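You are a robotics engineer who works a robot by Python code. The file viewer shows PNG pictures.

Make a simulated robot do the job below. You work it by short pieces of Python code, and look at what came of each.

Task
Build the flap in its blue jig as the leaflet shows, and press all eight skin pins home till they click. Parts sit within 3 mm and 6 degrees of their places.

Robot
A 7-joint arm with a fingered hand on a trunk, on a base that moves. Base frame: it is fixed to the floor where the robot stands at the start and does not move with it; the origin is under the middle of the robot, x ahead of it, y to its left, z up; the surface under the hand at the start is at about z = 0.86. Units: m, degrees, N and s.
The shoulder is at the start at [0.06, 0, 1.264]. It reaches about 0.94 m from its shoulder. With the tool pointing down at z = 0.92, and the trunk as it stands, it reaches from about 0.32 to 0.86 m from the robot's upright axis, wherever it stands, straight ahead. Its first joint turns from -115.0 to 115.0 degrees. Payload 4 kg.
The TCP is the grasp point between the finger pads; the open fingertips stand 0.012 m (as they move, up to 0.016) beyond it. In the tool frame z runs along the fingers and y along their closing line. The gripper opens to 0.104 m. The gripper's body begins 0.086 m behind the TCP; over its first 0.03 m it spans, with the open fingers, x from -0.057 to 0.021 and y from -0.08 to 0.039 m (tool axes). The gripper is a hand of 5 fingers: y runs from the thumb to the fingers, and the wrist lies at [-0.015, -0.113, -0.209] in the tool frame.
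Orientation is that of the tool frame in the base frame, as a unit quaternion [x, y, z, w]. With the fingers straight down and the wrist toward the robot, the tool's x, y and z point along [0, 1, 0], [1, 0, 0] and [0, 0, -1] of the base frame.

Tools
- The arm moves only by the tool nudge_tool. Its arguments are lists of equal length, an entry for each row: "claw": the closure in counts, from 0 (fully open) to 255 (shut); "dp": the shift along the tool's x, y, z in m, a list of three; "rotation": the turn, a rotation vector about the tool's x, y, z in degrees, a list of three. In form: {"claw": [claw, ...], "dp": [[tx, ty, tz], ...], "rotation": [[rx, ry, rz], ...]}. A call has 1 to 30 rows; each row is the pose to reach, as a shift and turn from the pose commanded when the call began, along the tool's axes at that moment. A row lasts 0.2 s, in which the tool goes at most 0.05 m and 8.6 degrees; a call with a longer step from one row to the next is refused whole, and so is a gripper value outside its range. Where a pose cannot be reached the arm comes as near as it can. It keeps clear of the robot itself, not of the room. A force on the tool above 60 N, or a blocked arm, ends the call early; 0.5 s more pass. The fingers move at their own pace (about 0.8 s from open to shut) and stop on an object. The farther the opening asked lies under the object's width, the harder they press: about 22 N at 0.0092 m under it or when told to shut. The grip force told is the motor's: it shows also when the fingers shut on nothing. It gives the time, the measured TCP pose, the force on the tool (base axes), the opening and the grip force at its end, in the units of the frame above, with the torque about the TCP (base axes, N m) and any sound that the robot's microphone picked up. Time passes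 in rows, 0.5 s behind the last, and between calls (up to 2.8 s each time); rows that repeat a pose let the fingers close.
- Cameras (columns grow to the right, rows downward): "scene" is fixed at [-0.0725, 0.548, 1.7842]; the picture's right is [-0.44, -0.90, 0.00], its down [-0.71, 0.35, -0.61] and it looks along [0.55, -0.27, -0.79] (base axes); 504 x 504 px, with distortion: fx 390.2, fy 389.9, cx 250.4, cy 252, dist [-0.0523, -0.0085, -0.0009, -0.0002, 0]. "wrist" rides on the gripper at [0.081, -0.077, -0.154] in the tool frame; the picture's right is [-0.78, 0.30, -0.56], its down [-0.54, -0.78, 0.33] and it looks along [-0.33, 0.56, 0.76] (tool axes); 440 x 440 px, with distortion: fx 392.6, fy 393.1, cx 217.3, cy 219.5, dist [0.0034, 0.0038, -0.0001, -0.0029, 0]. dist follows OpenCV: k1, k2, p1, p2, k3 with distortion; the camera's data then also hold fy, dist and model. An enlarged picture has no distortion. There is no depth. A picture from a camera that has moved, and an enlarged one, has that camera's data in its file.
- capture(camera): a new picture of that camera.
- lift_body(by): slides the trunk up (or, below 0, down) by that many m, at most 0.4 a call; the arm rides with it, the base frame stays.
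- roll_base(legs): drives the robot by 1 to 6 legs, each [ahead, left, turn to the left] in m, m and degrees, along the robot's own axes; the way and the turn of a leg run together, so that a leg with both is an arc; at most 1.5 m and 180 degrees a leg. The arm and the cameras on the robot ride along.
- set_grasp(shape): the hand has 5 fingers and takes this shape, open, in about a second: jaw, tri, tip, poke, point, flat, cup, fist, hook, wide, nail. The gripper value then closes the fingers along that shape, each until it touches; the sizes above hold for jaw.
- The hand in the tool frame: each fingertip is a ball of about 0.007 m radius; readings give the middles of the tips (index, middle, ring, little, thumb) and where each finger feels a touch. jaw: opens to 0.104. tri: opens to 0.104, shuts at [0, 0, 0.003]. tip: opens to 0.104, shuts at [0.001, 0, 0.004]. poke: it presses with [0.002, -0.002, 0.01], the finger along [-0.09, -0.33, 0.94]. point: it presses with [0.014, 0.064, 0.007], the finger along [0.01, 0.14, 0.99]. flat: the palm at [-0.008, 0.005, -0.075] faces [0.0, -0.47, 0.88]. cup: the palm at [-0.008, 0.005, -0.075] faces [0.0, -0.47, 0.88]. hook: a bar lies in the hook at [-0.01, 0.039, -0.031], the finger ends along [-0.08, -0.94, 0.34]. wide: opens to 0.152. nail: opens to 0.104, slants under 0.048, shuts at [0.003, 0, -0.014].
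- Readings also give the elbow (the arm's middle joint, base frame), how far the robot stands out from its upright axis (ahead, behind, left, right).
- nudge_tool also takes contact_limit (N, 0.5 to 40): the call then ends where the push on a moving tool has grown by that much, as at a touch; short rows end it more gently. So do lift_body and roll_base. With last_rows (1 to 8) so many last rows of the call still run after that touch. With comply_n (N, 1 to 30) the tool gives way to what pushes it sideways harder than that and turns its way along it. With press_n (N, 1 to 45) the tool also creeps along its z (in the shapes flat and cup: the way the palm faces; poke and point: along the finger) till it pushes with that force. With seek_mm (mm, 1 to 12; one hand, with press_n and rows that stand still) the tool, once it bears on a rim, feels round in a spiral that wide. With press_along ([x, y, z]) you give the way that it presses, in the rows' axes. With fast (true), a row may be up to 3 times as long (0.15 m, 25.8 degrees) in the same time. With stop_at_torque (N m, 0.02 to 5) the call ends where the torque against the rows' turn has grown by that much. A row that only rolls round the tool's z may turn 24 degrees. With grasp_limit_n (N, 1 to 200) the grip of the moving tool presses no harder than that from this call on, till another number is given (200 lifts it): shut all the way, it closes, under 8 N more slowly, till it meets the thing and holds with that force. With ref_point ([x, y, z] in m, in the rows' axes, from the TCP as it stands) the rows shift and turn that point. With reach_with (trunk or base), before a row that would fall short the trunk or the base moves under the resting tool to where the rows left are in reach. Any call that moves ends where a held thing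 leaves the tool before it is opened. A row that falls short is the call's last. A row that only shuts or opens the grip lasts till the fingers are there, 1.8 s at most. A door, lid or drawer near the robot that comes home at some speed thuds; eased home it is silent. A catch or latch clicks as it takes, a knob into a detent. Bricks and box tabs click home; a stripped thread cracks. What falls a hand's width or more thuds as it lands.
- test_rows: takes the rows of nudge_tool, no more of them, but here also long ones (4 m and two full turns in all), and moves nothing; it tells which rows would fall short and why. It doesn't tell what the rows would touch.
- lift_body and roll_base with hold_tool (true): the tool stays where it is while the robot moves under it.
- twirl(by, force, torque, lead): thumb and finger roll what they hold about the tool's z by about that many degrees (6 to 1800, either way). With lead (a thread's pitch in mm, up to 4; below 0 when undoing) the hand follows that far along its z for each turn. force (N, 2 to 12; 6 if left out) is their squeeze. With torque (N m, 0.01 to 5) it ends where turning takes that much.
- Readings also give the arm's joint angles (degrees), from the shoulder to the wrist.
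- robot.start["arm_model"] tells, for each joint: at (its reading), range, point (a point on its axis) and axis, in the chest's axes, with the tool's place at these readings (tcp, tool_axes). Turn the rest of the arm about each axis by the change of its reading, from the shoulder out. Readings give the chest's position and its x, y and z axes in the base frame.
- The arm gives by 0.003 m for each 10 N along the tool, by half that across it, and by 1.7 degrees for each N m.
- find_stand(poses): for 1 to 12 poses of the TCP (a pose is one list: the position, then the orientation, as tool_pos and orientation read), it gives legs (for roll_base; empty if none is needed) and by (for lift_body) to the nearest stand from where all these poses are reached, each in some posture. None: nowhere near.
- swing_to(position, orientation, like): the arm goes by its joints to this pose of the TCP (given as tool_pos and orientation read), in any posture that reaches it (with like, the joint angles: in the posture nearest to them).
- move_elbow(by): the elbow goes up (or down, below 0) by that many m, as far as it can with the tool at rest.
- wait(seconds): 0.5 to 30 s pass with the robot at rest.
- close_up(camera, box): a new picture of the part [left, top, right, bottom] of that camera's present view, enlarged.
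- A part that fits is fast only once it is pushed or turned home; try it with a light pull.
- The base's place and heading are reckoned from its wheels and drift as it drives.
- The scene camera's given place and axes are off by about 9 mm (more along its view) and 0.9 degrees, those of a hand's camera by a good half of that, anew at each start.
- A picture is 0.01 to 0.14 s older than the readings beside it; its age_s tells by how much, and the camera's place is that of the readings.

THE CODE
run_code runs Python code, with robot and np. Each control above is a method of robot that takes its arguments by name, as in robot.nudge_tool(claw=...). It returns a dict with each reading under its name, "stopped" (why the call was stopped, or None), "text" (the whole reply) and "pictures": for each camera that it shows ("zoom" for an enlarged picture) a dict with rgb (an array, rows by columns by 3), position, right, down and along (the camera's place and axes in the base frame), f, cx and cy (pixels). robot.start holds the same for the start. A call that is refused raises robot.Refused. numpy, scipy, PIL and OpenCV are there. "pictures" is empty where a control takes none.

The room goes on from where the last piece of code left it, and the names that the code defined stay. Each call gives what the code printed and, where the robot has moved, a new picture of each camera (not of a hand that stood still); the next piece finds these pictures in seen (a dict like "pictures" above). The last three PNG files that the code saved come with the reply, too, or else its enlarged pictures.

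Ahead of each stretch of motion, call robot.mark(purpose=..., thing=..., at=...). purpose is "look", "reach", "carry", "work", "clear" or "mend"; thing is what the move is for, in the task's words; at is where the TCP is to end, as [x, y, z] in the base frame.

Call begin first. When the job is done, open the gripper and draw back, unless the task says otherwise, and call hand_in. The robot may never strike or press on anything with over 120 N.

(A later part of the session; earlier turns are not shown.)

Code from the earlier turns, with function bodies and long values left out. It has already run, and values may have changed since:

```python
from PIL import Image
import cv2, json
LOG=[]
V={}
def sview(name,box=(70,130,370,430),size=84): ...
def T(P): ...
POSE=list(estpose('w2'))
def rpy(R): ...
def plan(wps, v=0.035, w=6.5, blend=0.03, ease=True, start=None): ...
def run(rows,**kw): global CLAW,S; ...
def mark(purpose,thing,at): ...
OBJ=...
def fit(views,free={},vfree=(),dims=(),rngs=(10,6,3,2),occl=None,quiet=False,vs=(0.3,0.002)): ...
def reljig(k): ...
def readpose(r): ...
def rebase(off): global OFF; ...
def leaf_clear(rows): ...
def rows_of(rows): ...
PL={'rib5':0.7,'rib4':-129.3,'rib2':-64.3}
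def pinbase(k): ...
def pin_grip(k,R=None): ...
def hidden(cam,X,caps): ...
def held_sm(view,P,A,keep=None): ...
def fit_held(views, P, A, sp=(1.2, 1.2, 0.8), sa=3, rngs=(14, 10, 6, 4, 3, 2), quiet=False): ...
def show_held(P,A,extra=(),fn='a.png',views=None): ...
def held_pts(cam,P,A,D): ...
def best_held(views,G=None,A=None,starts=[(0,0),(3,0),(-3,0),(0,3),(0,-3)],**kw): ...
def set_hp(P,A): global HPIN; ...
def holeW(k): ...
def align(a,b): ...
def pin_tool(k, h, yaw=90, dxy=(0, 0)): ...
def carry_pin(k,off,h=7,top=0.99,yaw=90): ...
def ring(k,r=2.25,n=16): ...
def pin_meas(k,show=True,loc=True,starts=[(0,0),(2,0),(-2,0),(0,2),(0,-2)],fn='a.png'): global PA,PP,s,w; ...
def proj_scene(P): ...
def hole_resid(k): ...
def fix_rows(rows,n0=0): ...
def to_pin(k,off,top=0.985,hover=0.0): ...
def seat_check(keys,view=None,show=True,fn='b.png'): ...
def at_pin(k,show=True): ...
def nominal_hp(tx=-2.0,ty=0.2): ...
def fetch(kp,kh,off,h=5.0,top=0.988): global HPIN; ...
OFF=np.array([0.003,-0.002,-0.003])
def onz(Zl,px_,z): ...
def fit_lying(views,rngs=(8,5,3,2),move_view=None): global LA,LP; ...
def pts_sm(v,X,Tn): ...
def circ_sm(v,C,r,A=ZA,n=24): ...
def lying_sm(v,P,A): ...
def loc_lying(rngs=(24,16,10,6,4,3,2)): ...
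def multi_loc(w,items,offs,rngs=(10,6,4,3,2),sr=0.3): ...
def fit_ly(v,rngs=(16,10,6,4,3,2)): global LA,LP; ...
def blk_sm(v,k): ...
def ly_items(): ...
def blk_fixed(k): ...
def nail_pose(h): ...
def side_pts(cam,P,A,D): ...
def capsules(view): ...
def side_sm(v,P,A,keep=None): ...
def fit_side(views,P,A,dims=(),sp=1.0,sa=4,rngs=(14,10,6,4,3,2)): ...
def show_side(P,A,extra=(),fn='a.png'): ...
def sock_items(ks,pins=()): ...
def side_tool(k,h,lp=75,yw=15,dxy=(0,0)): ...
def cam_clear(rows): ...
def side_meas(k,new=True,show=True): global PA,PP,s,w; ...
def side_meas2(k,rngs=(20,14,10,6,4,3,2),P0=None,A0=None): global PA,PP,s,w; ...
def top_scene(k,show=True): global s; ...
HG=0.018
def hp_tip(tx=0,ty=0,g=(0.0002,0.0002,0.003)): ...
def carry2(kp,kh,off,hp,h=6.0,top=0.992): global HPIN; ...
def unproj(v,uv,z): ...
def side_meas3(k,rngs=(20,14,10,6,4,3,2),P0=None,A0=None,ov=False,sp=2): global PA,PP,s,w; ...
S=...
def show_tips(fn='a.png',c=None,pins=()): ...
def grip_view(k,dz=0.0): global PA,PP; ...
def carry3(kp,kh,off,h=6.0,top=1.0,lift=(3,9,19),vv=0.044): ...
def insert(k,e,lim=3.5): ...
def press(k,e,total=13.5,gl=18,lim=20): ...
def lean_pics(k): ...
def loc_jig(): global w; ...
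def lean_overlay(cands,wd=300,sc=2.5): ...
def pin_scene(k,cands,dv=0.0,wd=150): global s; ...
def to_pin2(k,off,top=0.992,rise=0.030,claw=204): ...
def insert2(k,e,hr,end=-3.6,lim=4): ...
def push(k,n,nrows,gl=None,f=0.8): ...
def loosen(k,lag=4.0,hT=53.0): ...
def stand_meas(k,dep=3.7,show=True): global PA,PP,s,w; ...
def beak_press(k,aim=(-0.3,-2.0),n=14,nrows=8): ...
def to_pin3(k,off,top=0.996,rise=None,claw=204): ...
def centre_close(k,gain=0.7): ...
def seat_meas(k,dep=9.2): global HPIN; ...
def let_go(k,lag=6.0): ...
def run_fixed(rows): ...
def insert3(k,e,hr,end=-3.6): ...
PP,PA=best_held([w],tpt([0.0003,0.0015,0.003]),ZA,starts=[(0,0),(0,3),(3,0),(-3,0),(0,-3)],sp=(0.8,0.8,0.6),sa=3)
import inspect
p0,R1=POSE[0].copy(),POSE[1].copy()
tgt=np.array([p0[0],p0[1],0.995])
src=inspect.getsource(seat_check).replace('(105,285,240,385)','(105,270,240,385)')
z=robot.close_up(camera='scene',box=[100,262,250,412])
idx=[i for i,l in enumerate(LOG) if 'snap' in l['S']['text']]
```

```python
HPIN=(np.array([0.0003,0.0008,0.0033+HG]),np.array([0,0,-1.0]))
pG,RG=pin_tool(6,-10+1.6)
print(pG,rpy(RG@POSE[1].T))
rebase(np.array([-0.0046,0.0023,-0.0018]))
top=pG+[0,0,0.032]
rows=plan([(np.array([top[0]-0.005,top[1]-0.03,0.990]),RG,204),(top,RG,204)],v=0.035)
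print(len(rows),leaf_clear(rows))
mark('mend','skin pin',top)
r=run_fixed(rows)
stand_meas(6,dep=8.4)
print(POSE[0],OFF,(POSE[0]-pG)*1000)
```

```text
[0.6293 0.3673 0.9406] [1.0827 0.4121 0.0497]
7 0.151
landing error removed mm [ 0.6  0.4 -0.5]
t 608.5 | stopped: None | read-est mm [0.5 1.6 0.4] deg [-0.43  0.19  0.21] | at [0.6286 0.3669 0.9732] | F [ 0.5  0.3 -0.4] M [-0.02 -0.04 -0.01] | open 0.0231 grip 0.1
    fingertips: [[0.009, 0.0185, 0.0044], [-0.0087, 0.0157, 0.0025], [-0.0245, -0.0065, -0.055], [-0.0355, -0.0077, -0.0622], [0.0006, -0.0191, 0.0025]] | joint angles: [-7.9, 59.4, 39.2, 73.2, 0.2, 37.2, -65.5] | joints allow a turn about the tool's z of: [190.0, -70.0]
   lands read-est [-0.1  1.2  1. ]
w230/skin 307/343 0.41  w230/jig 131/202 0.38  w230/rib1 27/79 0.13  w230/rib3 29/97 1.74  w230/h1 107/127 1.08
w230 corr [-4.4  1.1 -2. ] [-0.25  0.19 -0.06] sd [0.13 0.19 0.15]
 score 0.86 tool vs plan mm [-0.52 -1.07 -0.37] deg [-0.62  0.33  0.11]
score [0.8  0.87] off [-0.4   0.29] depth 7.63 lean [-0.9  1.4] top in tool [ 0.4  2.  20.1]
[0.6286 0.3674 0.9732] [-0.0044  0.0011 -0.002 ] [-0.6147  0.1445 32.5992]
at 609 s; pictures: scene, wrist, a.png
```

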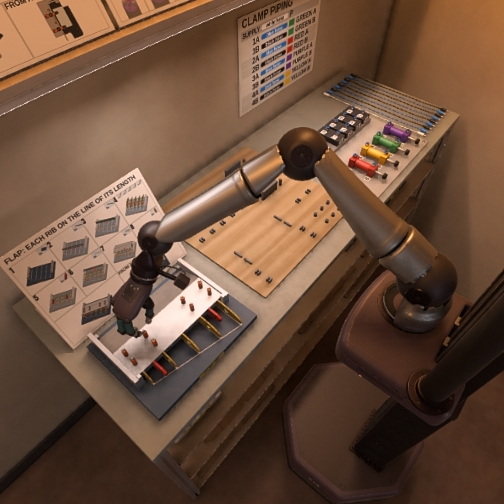

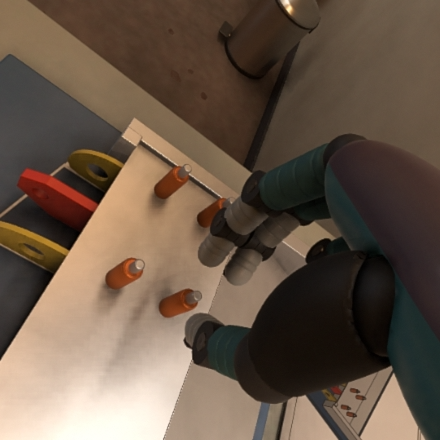

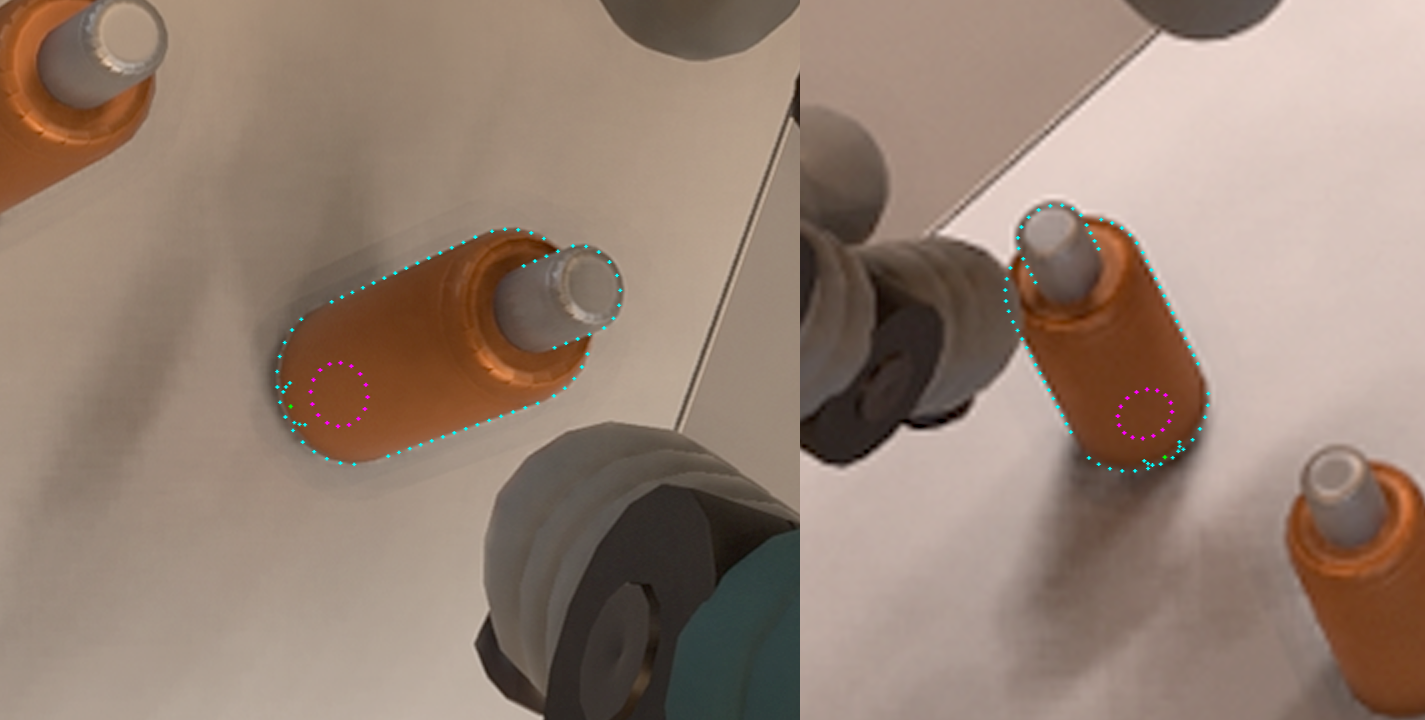

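```python
R1=POSE[1].copy()
pG=PP+PA*HG-R1@np.array([0.0003,0.0008,0.0033]); print((pG-POSE[0])*1000)
mark('mend','skin pin',pG)
rows=plan([(pG,R1,204)],v=0.012)
r=run(rows+[(pG,R1,255)],grasp_limit_n=6)
print(r['text'])
```

```text
[ -0.0793   0.6951 -31.8333]
t 611.2 | stopped: None | read-est mm [ 1.7 -2.5 -0.3] deg [ 0.39 -0.3   0.21] | at [0.6286 0.3681 0.9414] | F [ 0.5 -0.6 -0.5] M [-0.    0.01 -0.03] | open 0.0044 grip 4.6
    fingertips: [[0.0087, 0.0103, 0.0042], [-0.0102, 0.0076, 0.0032], [-0.0246, -0.007, -0.0587], [-0.0364, -0.0077, -0.0655], [0.0008, -0.0102, 0.0036]] | touch: [[0.0052, 0.0059, 0.0043], [-0.0038, 0.006, 0.0037], -, -, [0.0009, -0.0041, 0.0026]] | joint angles: [-8.1, 62.9, 38.8, 72.9, -0.5, 34.5, -67.0] | joints allow a turn about the tool's z of: [190.0, -70.0]
clock: 611.2
tool_pos: [0.4165, 0.6019, 0.9431]
orientation: [-0.223, 0.975, -0.002, -0.002]
force: [0.7, -0.3, -0.5]
torque: [-0.01, 0.01, -0.03]
opening: 0.0044
grip_force: 4.6
shape: tri
fingertips: [[0.0087, 0.0103, 0.0042], [-0.0102, 0.0076, 0.0032], [-0.0246, -0.007, -0.0587], [-0.0364, -0.0077, -0.0655], [0.0008, -0.0102, 0.0036]]
touch: [[0.0052, 0.0059, 0.0043], [-0.0038, 0.006, 0.0037], -, -, [0.0009, -0.0041, 0.0026]]
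joint angles: [-8.1, 62.9, 38.8, 72.9, -0.5, 34.5, -67.0]
elbow: [0.4145, 0.2162, 1.3393]
joints allow a turn about the tool's z of: [190.0, -70.0]
trunk travel left (down, up): [-0.76, 0.23]
robot x, y, heading: [0.1032, 0.0178, 25.2]
stands out: [0.607, 0.276, 0.445, 0.276]
chest position: [0.1003, 0.024, 1.1795]
chest axes: [[0.9073, 0.4204, -0.002], [-0.4204, 0.9073, -0.0014], [0.0012, 0.0021, 1.0]]
at 611 s; pictures: scene, wrist
```

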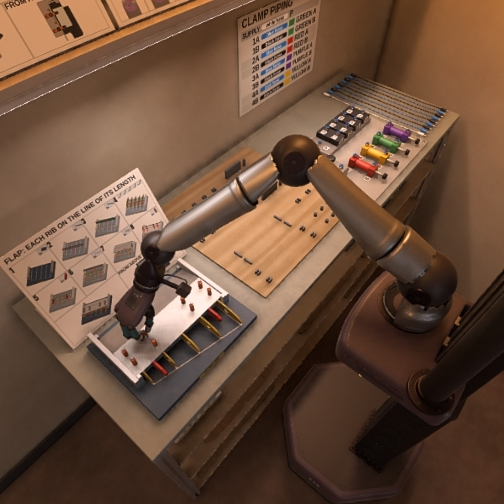

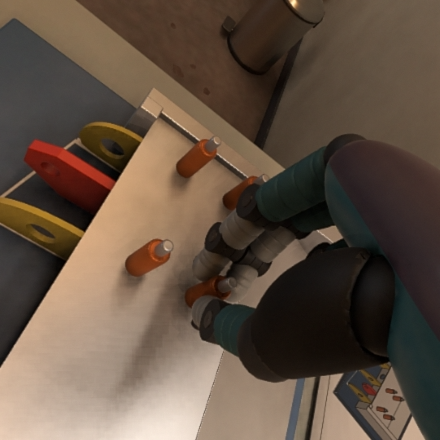

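```python
e=seat_meas(6,dep=8.0)
print(HPIN, POSE[0])
```

```text
w231/skin 336/367 0.50  w231/jig 168/226 0.58  w231/rib1 86/124 0.68  w231/rib3 39/80 1.43  w231/h1 26/140 1.17
w231 corr [-5.1  1.  -1.8] [ 0.3   0.26 -0.08] sd [0.05 0.1  0.1 ]
 score 0.83 tool vs plan mm [-0.74  1.04 -0.11] deg [ 0.64 -0.08  0.  ]
(0, 0) [0.75 0.96] grip pt [0.59 1.79 3.97] tilt [0.6 0.7] tip [ 0.28  1.46 31.96]
(2, 0) [0.56 0.93] grip pt [0.9  1.94 3.92] tilt [ 0.1 -0.8] tip [ 0.88  2.33 31.92]
(-2, 0) [0.83 0.9 ] grip pt [0.54 1.76 3.97] tilt [0.9 0.8] tip [ 0.1   1.35 31.96]
(0, 2) [0.57 0.92] grip pt [0.92 1.94 3.99] tilt [-0.6 -0.1] tip [ 1.23  1.97 31.99]
(0, -2) [0.89 0.98] grip pt [0.54 1.75 4.  ] tilt [1.  0.8] tip [ 0.03  1.37 31.99]
tip rel hole [ 0.41 -0.01 -8.73] pin tilt [-0.8  0.8] OFF [-0.0051  0.001  -0.0018]
(array([0.0002, 0.0015, 0.022 ]), array([ 0.0183,  0.0136, -0.9997])) [0.6295 0.3667 0.941 ]
at 611 s; pictures: a.png
```

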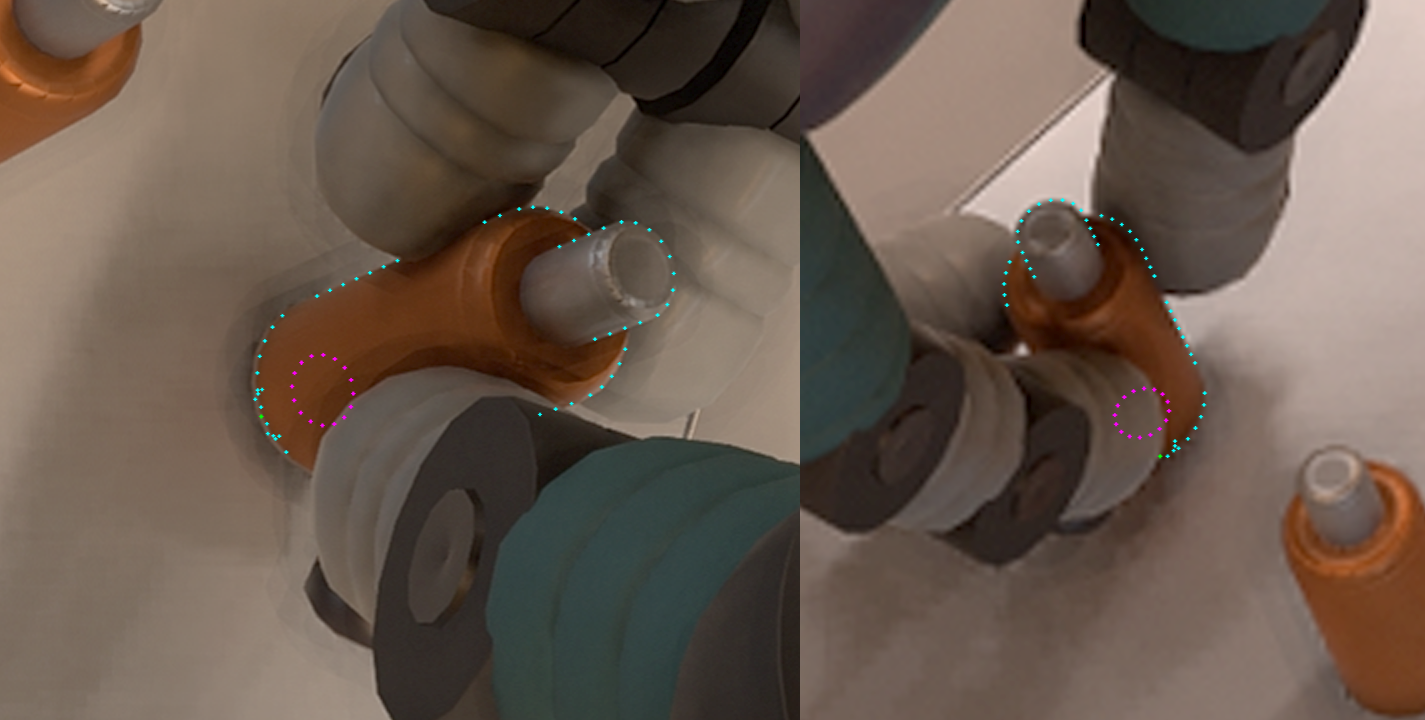

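```python
sA_=robot.close_up(camera='scene',box=[120,315,170,365])['pictures']['zoom']['rgb'].copy()
r=push(6,15,6,gl=9.5,f=0.0)
print([l for l in r['text'].split('\n') if l.startswith(('heard','mean'))])
e=seat_meas(6,dep=9.2)
```

```text
pinch off axis [ 0.02  0.36 19.26]
t 612.6 | stopped: None | read-est mm [0. 0. 0.] deg [0. 0. 0.] | at [0.6305 0.3667 0.934 ] | F [-1.4 -2.2 12.6] M [0.01 0.   0.01] | open 0.0037 grip 10.0
    mean force: [0.35, -1.41, 8.63] | fingertips: [[0.0091, 0.0079, 0.003], [-0.0085, 0.0055, 0.0033], [-0.025, -0.0046, -0.0647], [-0.0369, -0.0055, -0.07], [-0.0006, -0.0091, 0.0023]] | touch: [[0.0046, 0.0052, 0.0036], [-0.0045, 0.0044, 0.0023], -, -, [-0.0004, -0.0034, 0.0031]] | joint angles: [-8.2, 64.0, 38.8, 72.4, -0.6, 33.9, -67.5] | joints allow a turn about the tool's z of: [190.0, -70.0]
['mean force: [0.35, -1.41, 8.63]']
w232/skin 326/363 0.46  w232/jig 148/232 0.54  w232/rib1 38/119 0.18  w232/rib3 30/81 0.33  w232/h1 68/144 1.11
w232 corr [-4.8  2.4 -1.5] [ 0.    0.19 -0.1 ] sd [0.06 0.12 0.09]
 score 0.82 tool vs plan mm [-0.16  1.21  0.19] deg [ 0.02  0.25 -0.12]
(0, 0) [0.82 0.93] grip pt [ 1.51  1.47 -2.53] tilt [0.1 1.2] tip [ 1.44  0.87 25.47]
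(2, 0) [0.8  0.91] grip pt [ 1.52  1.49 -2.49] tilt [0.1 0.9] tip [ 1.45  1.04 25.5 ]
(-2, 0) [0.77 0.93] grip pt [ 1.51  1.46 -2.59] tilt [0.  1.4] tip [ 1.5   0.77 25.41]
(0, 2) [0.75 0.91] grip pt [ 1.52  1.49 -2.55] tilt [-0.   1.2] tip [ 1.53  0.91 25.44]
(0, -2) [0.8  0.91] grip pt [ 1.51  1.46 -2.5 ] tilt [0.3 1.2] tip [ 1.36  0.89 25.49]
tip rel hole [-0.07  0.63 -9.04] pin tilt [-0.1  1.4] OFF [-0.0048  0.0024 -0.0015]
at 613 s; pictures: scene, wrist, a.png
```

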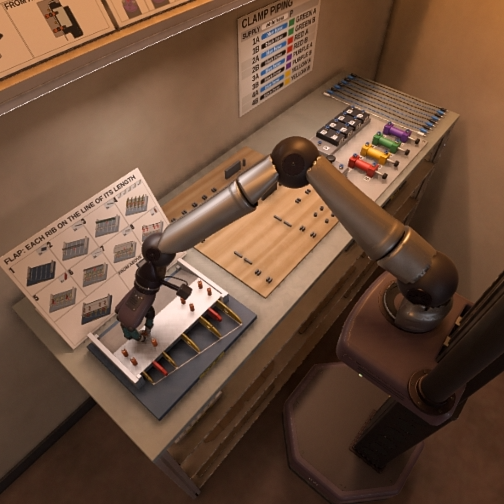

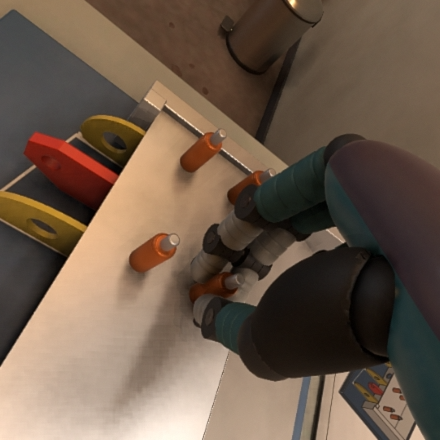

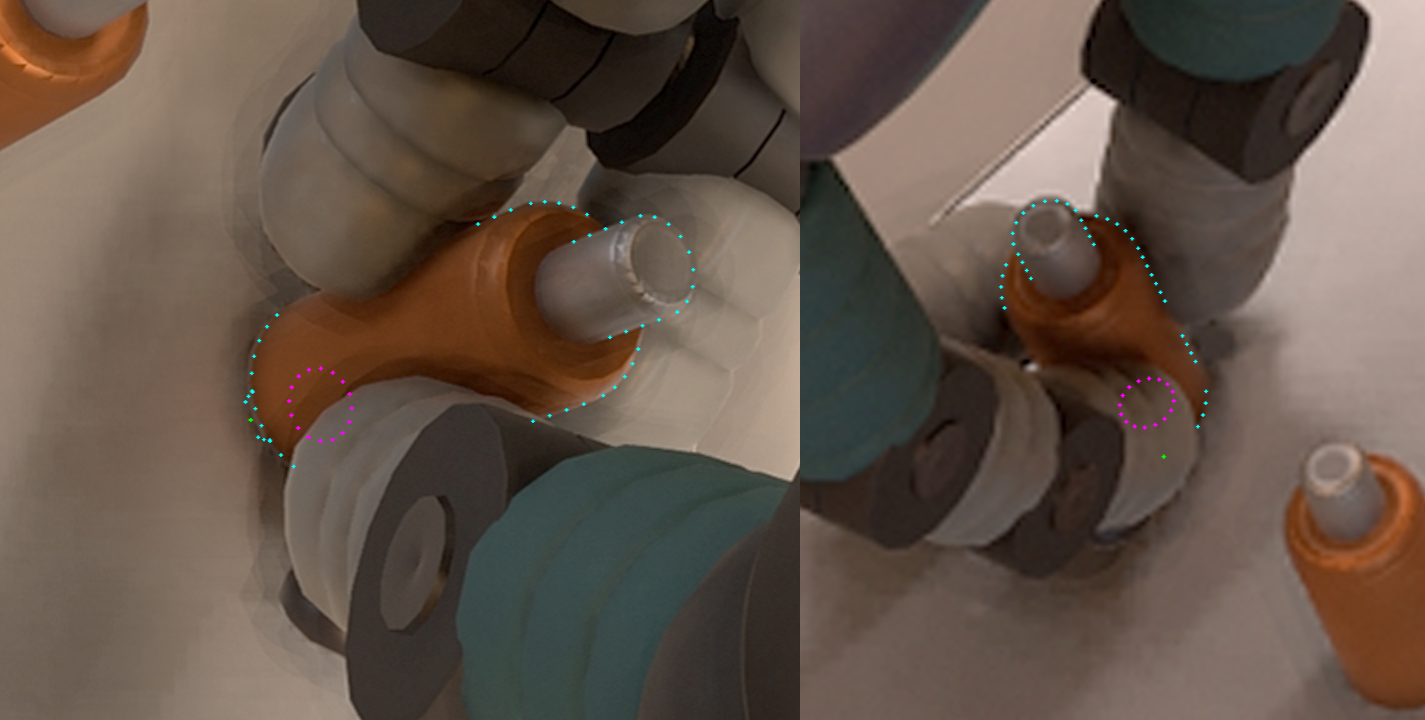

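```python
p0,R1=POSE[0].copy(),POSE[1].copy()
mark('work','skin pin',p0+[0,0,0.004])
rows=[(p0+[0,0,d/1000],R1,255) for d in (2.5,5,7,8,8,8)]
r=run(rows)
print([l for l in r['text'].split('\n') if l.startswith(('heard','mean'))])
e=seat_meas(6,dep=9.0)
```

```text
t 613.9 | stopped: None | read-est mm [-1.   0.1 -6.8] deg [-0.19  0.03  0.23] | at [0.6303 0.3679 0.9422] | F [ 1.4 -0.6 -0.2] M [-0.   -0.01 -0.02] | open 0.003 grip 6.4
    mean force: [1.99, -0.26, -0.43] | fingertips: [[0.0098, 0.0102, 0.0041], [-0.0085, 0.0055, 0.0033], [-0.025, -0.0046, -0.0647], [-0.0369, -0.0055, -0.07], [-0.0006, -0.0091, 0.0023]] | touch: [[0.0048, 0.0074, 0.004], [-0.005, 0.0039, 0.0038], -, -, [0.0002, -0.0032, 0.0029]] | joint angles: [-8.1, 63.5, 38.7, 72.9, -0.6, 34.0, -67.2] | joints allow a turn about the tool's z of: [190.0, -70.0]
['mean force: [1.99, -0.26, -0.43]']
w233/skin 329/362 0.54  w233/jig 149/233 0.72  w233/rib1 36/117 0.13  w233/rib3 34/81 0.66  w233/h1 67/142 0.45
w233 corr [-4.8  1.8 -1.6] [ 0.    0.17 -0.12] sd [0.06 0.12 0.1 ]
 score 0.8 tool vs plan mm [ 0.21 -0.63 -0.24] deg [-0.2   0.13  0.07]
(0, 0) [0.44 0.46] grip pt [ 0.76  0.69 -1.39] tilt [ 0.9 -0.7] tip [ 0.33  1.03 26.6 ]
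(2, 0) [0.33 0.48] grip pt [ 0.5   0.53 -1.23] tilt [-0.9 -4.2] tip [ 0.93  2.57 26.69]
(-2, 0) [0.46 0.43] grip pt [ 0.77  0.57 -1.38] tilt [-0.   0.8] tip [ 0.79  0.21 26.62]
(0, 2) [0.37 0.46] grip pt [ 0.58  0.64 -1.34] tilt [-0.6 -1.8] tip [ 0.89  1.54 26.65]
(0, -2) [0.46 0.44] grip pt [ 0.78  0.66 -1.4 ] tilt [ 1.1 -0.8] tip [ 0.25  1.03 26.6 ]
tip rel hole [ 0.21  0.12 -9.22] pin tilt [-0.7 -0.3] OFF [-0.0048  0.0018 -0.0016]
at 614 s; pictures: scene, wrist, a.png
```

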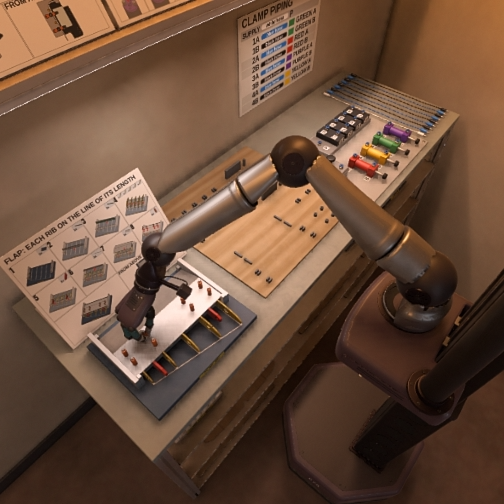

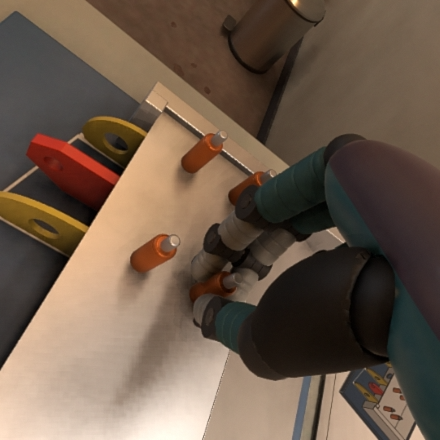

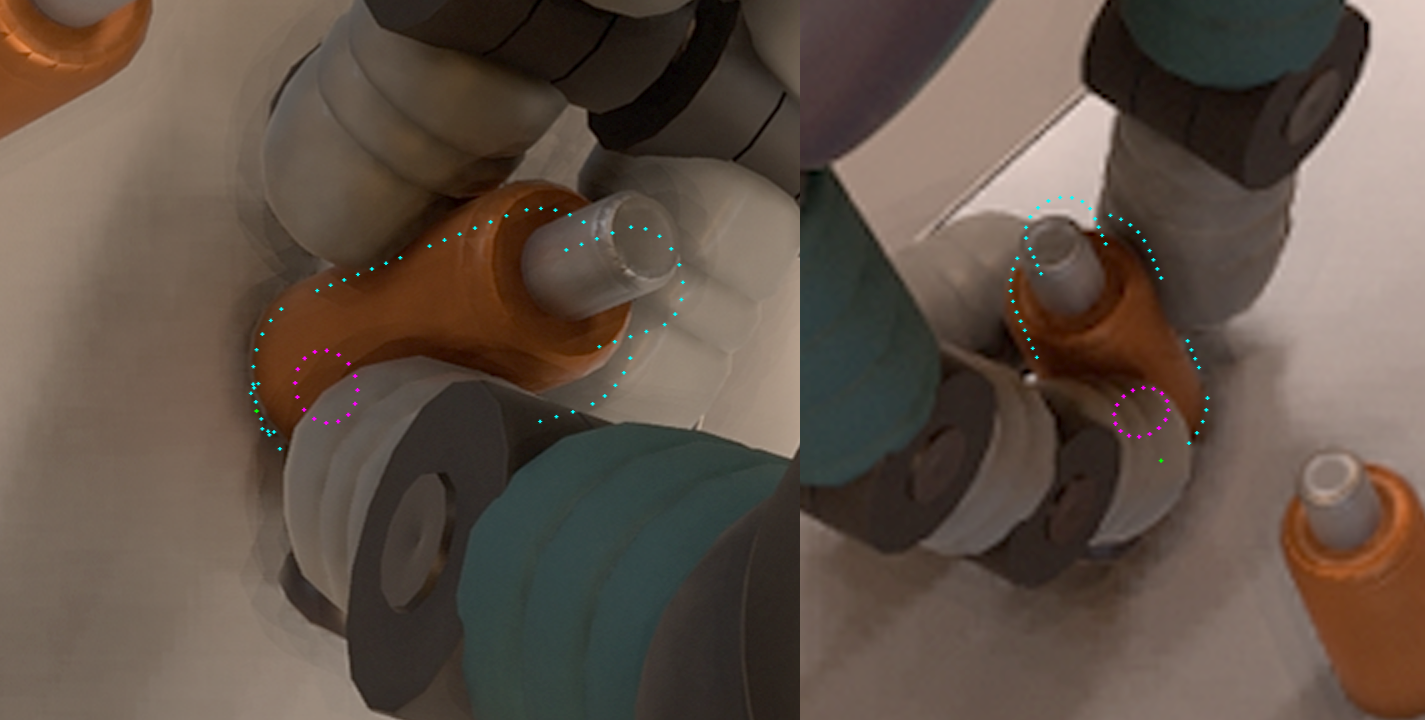

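```python
p0,R1=POSE[0].copy(),POSE[1].copy()
mark('work','skin pin',p0+[0.001,0,0.003])
rows=[(p0+[0.001*min(1,i/2),0,d/1000],R1,255) for i,d in ((1,1.0),(2,2.0),(3,3.0),(4,3.5),(5,3.5),(6,3.5))]
r=run(rows,contact_limit=3.5)
print([l for l in r['text'].split('\n') if l.startswith(('heard','mean'))])
e=seat_meas(6,dep=9.0)
sB_=robot.close_up(camera='scene',box=[120,315,170,365])['pictures']['zoom']['rgb'].copy()
Image.fromarray(np.hstack([sA_,sB_])).save('b.png')
```

```text
t 616.2 | stopped: None | read-est mm [0.3 0.2 0.7] deg [ 0.01 -0.1   0.28] | at [0.6305 0.3673 0.9386] | F [-0.5  0.2  0.5] M [ 0.03 -0.    0.02] | open 0.0028 grip 6.5
    mean force: [-0.35, -0.46, -0.02] | fingertips: [[0.0098, 0.0102, 0.0041], [-0.0085, 0.0055, 0.0033], [-0.025, -0.0046, -0.0647], [-0.0369, -0.0055, -0.07], [-0.0006, -0.0091, 0.0023]] | touch: [[0.0051, 0.0069, 0.0045], [-0.0043, 0.0048, 0.003], -, -, [0.0, -0.0028, 0.0028]] | joint angles: [-8.0, 63.2, 38.8, 72.7, -0.6, 34.6, -67.2] | joints allow a turn about the tool's z of: [190.0, -70.0]
['mean force: [-0.35, -0.46, -0.02]']
w234/skin 325/358 0.53  w234/jig 89/228 0.49  w234/rib1 28/121 0.78  w234/rib3 14/81 1.69  w234/h1 100/142 0.40
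w234 corr [-6.   2.4 -3.9] [0.18 0.45 0.2 ] sd [0.08 0.15 0.14]
 score 0.66 tool vs plan mm [-1.06  1.12 -2.54] deg [0.19 0.3  0.41]
(0, 0) [0.47 0.7 ] grip pt [1.89 0.82 2.49] tilt [-0.4  0.1] tip [ 2.07  0.78 30.49]
(2, 0) [0.47 0.65] grip pt [1.88 0.85 2.34] tilt [ 0.1 -0.6] tip [ 1.82  1.13 30.33]
(-2, 0) [0.36 0.6 ] grip pt [2.21 1.   2.29] tilt [0.9 1.5] tip [ 1.79  0.29 30.28]
(0, 2) [0.41 0.75] grip pt [1.9  0.82 2.58] tilt [-0.7  0.1] tip [ 2.23  0.76 30.58]
(0, -2) [0.38 0.69] grip pt [2.12 0.95 2.42] tilt [2.3 0.7] tip [ 1.    0.58 30.39]
tip rel hole [ -1.45   1.27 -11.46] pin tilt [0.8 0.3] OFF [-0.006   0.0024 -0.0039]
at 616 s; pictures: scene, wrist, a.png, b.png
```

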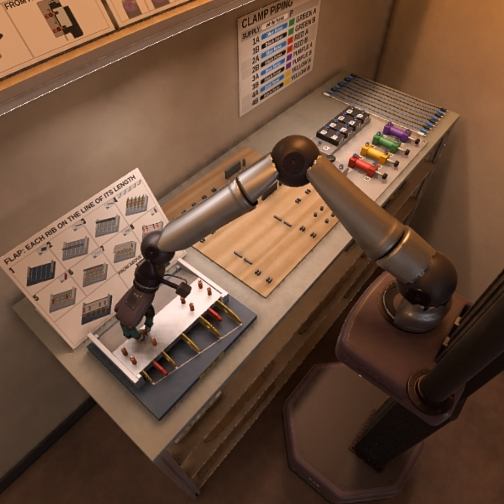

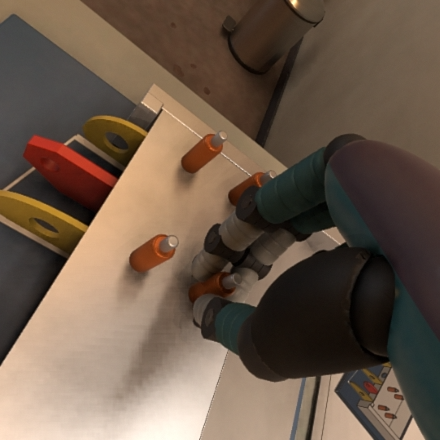

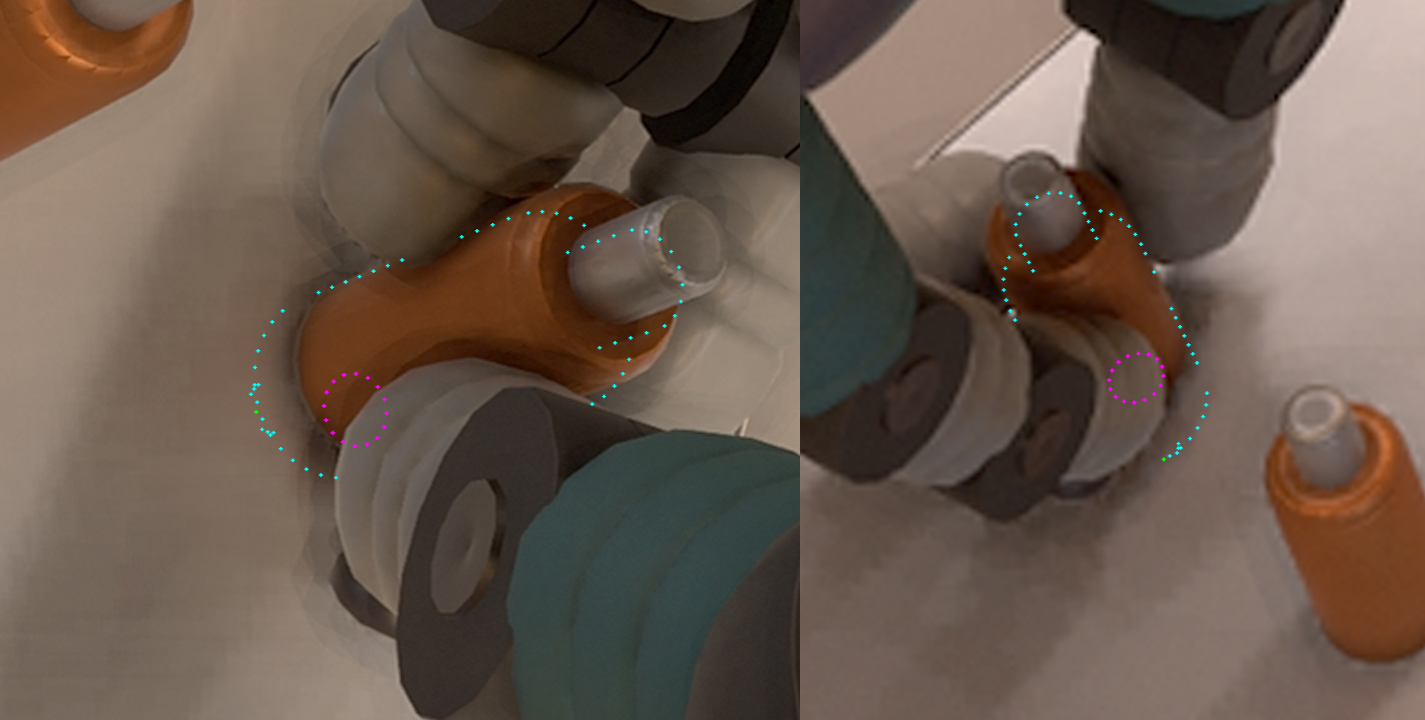

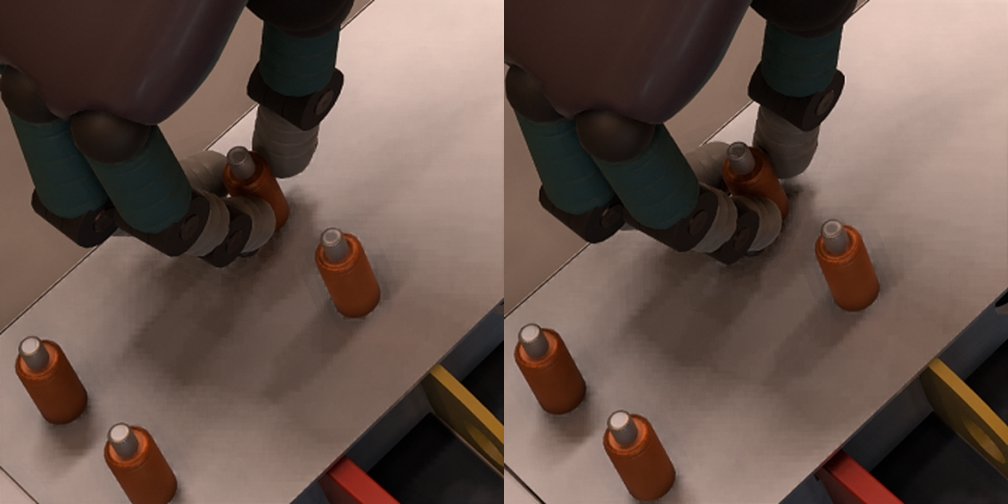

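```python
OFF=np.array([-0.0048,0.0018,-0.0016]); POSE[:]=[readpose(S)[0],POSE[1]]
p0,R1=POSE[0].copy(),POSE[1].copy()
mark('work','skin pin',p0-[0.0004,0,0.005])
rows=[(p0+[-0.0004*min(1,i/3),0,-d/1000],R1,255) for i,d in ((1,1.2),(2,2.6),(3,4.0),(4,5.5),(5,7.0),(6,8.0),(7,8.0))]
r=run(rows,contact_limit=8)
print([l for l in r['text'].split('\n') if l.startswith(('heard','mean'))])
sC_=robot.close_up(camera='scene',box=[120,315,170,365])['pictures']['zoom']['rgb'].copy()
Image.fromarray(np.hstack([sA_,sB_,sC_])).save('a.png')
seat_check([0,4,1,5,2,3,7])
```

```text
t 618.0 | stopped: None | read-est mm [0.1 0.4 3.8] deg [-0.17 -0.4  -0.25] | at [0.6304 0.3675 0.9313] | F [-0.5  0.   3.6] M [0.03 0.03 0.01] | open 0.0035 grip 9.4
    fingertips: [[0.0085, 0.0097, 0.0043], [-0.0085, 0.0055, 0.0033], [-0.025, -0.0046, -0.0647], [-0.0369, -0.0055, -0.07], [0.0001, -0.0082, 0.003]] | touch: [[0.0054, 0.0078, 0.0042], [-0.0038, 0.0032, 0.0031], -, -, [-0.0002, -0.0026, 0.0027]] | joint angles: [-8.2, 63.9, 38.7, 72.3, -0.7, 34.2, -67.4] | joints allow a turn about the tool's z of: [190.0, -70.0]
[]
(18, -130) base rel hole [0.08 0.1  0.09] tilt [0.  0.2]
(52, -130) base rel hole [ 0.13  0.18 -0.02] tilt [-0.1  0.5]
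(18, -65) base rel hole [0.17 0.23 1.18] tilt [-0.9  0.2]
(52, -65) base rel hole [0.12 0.19 0.24] tilt [-0.3  0.2]
(18, 65) base rel hole [0.19 0.47 0.63] tilt [-1.3 -0.1]
(18, 130) base rel hole [0.11 0.39 1.27] tilt [-0.9 -0. ]
(52, 130) base rel hole [0.08 0.29 1.15] tilt [-0.3 -0.1]
at 618 s; pictures: scene, wrist, a.png, b.png
```

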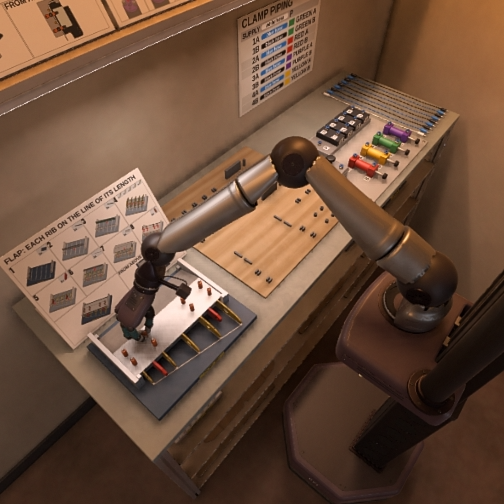

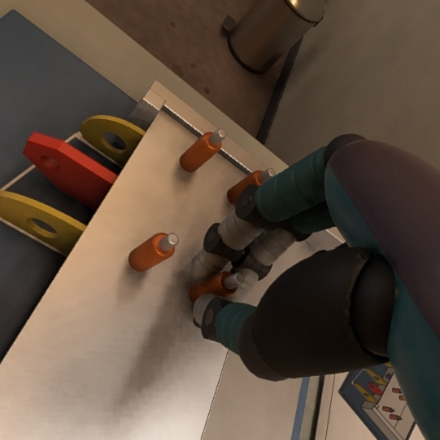

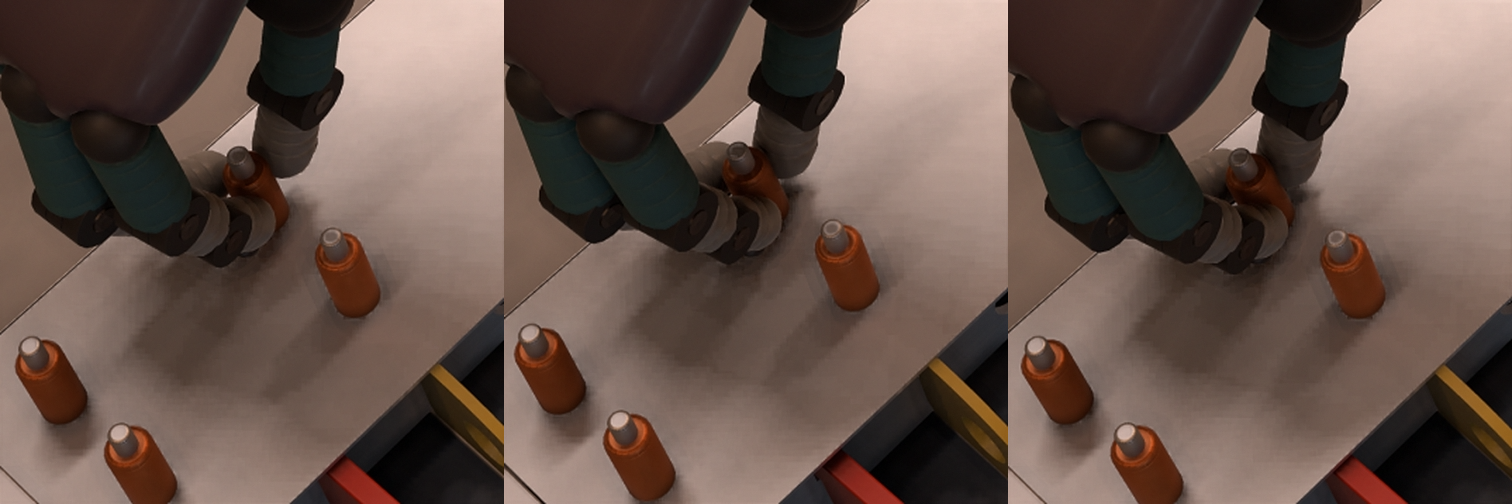

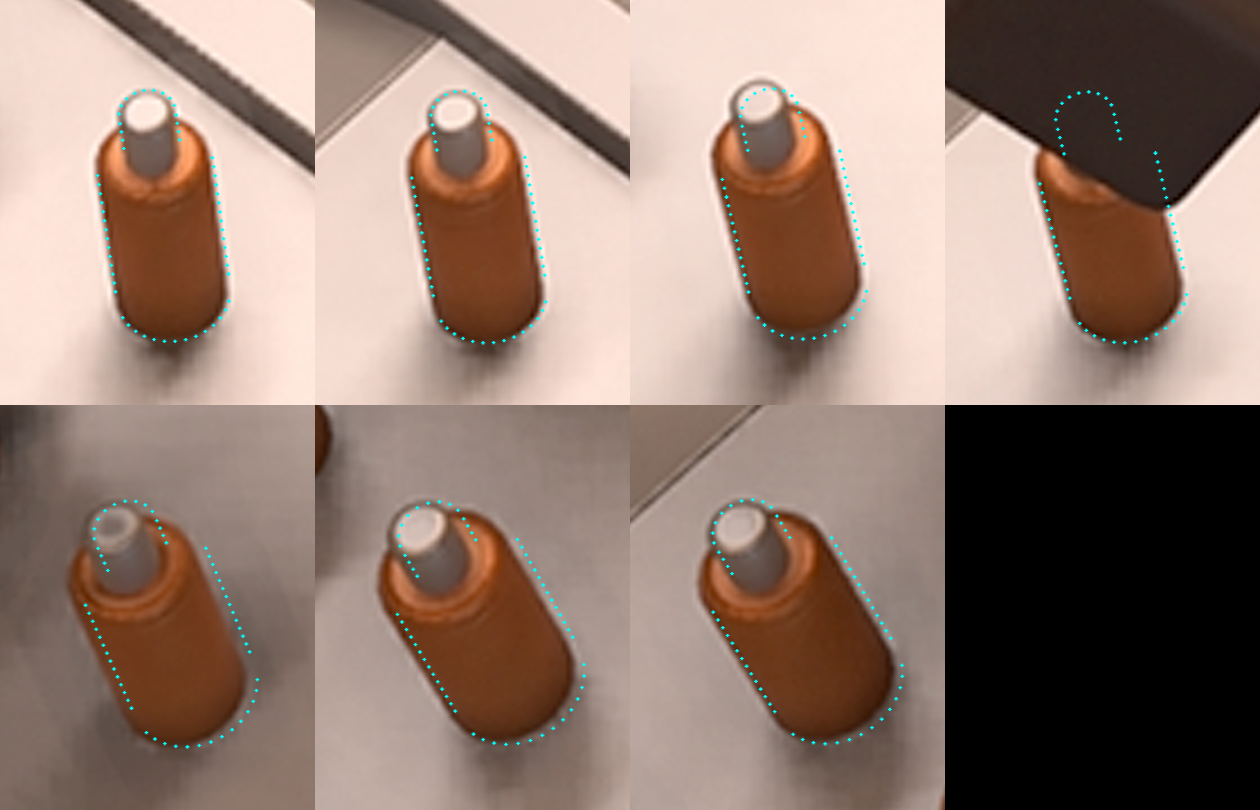

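```python
POSE[0]=readpose(S)[0]
let_go(6,lag=4.0)
p0,R1=POSE[0].copy(),POSE[1].copy()
end=np.array([0.53,0.17,1.07])
rows=plan([(np.array([p0[0],p0[1],0.985]),R1,204,0.02),(np.array([p0[0]-0.01,p0[1]-0.015,1.02]),R1,190),(end,R1,0)],v=0.04,blend=0.02)
print(len(rows),leaf_clear(rows),[ (r_[0].round(3).tolist(),r_[2]) for r_ in rows[:6]])
tx=robot.test_rows(**rows_of(rows))['text']; print(tx[:200])
assert tx.startswith('every row is in reach')
mark('clear','flap',end)
r=run(rows)
```

```text
t 619.7 | stopped: None | read-est mm [-1.4  0.8 -2. ] deg [-0.29 -0.38 -0.25] | at [0.6306 0.3679 0.9391] | F [ 1.3 -0.2 -0.1] M [ 0.   -0.01  0.01] | open 0.0215 grip 0.0
    fingertips: [[0.008, 0.0174, 0.0042], [-0.0088, 0.0175, 0.0037], [-0.0255, -0.007, -0.0548], [-0.0374, -0.0086, -0.0614], [-0.0002, -0.0174, 0.0034]] | joint angles: [-8.2, 63.6, 38.8, 72.5, -0.7, 34.3, -67.2] | joints allow a turn about the tool's z of: [190.0, -70.0]
10 0.139 [([0.629, 0.369, 0.947], 204), ([0.629, 0.369, 0.967], 204), ([0.628, 0.367, 0.989], 203), ([0.617, 0.349, 1.021], 186), ([0.6, 0.315, 1.031], 150), ([0.583, 0.28, 1.04], 114)]
every row is in reach
fingertips at the last pose, as now bent (base frame): [[0.395, 0.392, 1.065], [0.41, 0.399, 1.065], [0.435, 0.385, 1.124], [0.447, 0.389, 1.131], [0.417, 0.364, 1.066]]
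t 622.4 | stopped: None | read-est mm [-2.2 -1.6 -2.7] deg [-0.29 -0.38 -0.25] | at [0.53 0.17 1.07] | F [ 0.  -0.1 -0.5] M [-0.    0.01 -0.04] | open 0.0976 grip 0.0
    fingertips: [[0.0097, 0.058, 0.0031], [-0.0086, 0.0592, 0.0044], [-0.0255, -0.007, -0.0548], [-0.0374, -0.0086, -0.0614], [-0.0009, -0.0589, 0.0001]] | joint angles: [33.2, 34.0, 58.0, 108.5, 10.5, 41.1, -81.1] | joints allow a turn about the tool's z of: [50.0, -150.0]
at 622 s; pictures: scene, wrist
```

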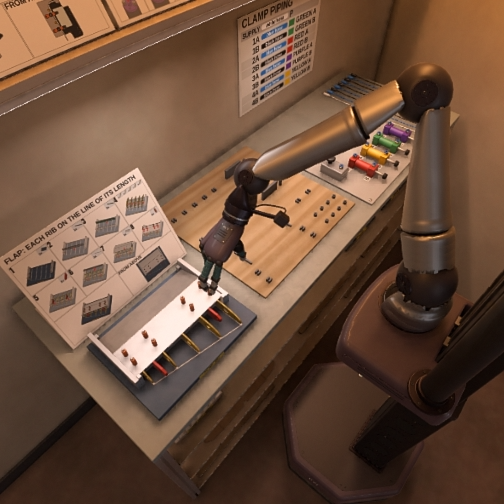

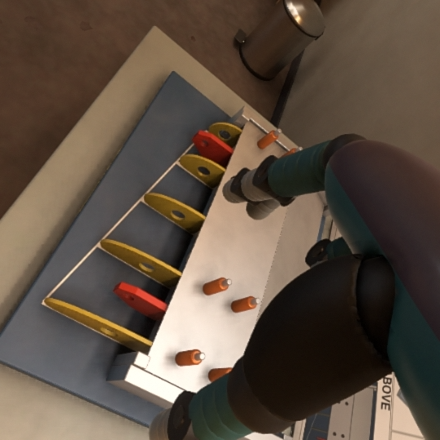

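```python
seat_check([1,5,2,6,3,7],show=False)
print(list(OBJ), PL)
sview('fin',(76,240,270,420)); V['fin']['mask']=[]
ks=[k for k in ['skin','rib1','rib2','rib3','rib4','rib5','h1','h2'] if k in OBJ]
bak={k:(OBJ[k]['p'].copy(),OBJ[k]['R'].copy()) for k in ks}
for k in ks: reljig(k)
fit({'fin':ks},free={k:((1,1,0.6),(2,2,0.5)) for k in ks},rngs=(6,4,3,2),occl=['jig','skin'],quiet=True)
print('--- after fit')
for k in ks: reljig(k)
a=robot.close_up(camera='scene',box=[85,250,265,430])['pictures']['zoom']['rgb']
b=robot.close_up(camera='scene',box=[0,160,190,350])['pictures']['zoom']['rgb']
c=robot.close_up(camera='wrist',box=[20,90,330,400])['pictures']['zoom']['rgb']
d=robot.close_up(camera='scene',box=[160,120,370,330])['pictures']['zoom']['rgb']
rs=lambda x:cv2.resize(x,(760,760),interpolation=cv2.INTER_CUBIC)
Image.fromarray(np.vstack([np.hstack([rs(a),rs(b)]),np.hstack([rs(c),rs(d)])])).save('a.png')
```

```text
(18, -65) base rel hole [0.17 0.23 1.1 ] tilt [-0.9  0.2]
(52, -65) base rel hole [0.13 0.2  0.36] tilt [-0.1  0.4]
(18, 65) base rel hole [0.18 0.44 1.06] tilt [-0.5  0.4]
(52, 65) base rel hole [0.19 0.52 0.92] tilt [-1.3  0.4]
(18, 130) base rel hole [0.11 0.4  1.34] tilt [-0.7  0.4]
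(52, 130) base rel hole [0.08 0.28 1.14] tilt [-0.3 -0.1]
['silver', 'green', 'jig', 'rib1', 'rib2', 'rib3', 'rib4', 'rib5', 'h1', 'h2', 'str1', 'str2', 'skin', 'bA', 'bB'] {'rib5': 0.7, 'rib4': -129.3, 'rib2': -64.3, 'rib1': 65.5, 'rib3': 130.5, 'h1': 97.8, 'h2': -97.0}
skin rel jig [-0.72  0.09 36.03] [-0.03 -0.    0.04]
rib1 rel jig [-0.65 65.07 -0.06] [-0.41  0.09  0.21]
rib2 rel jig [ -0.7  -64.61  -0.02] [-0.25  0.13  0.11]
rib3 rel jig [ -0.77 130.62  -0.04] [-0.38 -0.05 -0.4 ]
rib4 rel jig [  -0.75 -129.68    0.16] [-0.52 -0.01  0.46]
rib5 rel jig [-0.75  0.66 -0.01] [0.13 0.1  0.36]
h1 rel jig [-0.5  97.63  0.08] [-0.48  0.25  1.7 ]
h2 rel jig [ -0.46 -97.18  -0.11] [-0.32 -0.24  0.29]
--- after fit
skin rel jig [-0.14 -0.1  35.69] [0.27 0.09 0.11]
rib1 rel jig [-0.17 65.5  -0.01] [-0.29  0.58  0.01]
rib2 rel jig [ -1.13 -64.17  -0.13] [ 1.18 -0.14  0.29]
rib3 rel jig [ -0.59 130.62  -0.01] [ 0.53  0.34 -0.26]
rib4 rel jig [  -0.39 -130.2     0.3 ] [-0.62 -0.4   0.33]
rib5 rel jig [-1.18  0.76 -0.08] [ 1.42 -0.7   0.4 ]
h1 rel jig [-0.47 97.51  0.09] [ 0.01 -0.07  1.5 ]
h2 rel jig [ -0.37 -97.43  -0.06] [-0.3  -0.6   0.06]
at 628 s; pictures: a.png
```

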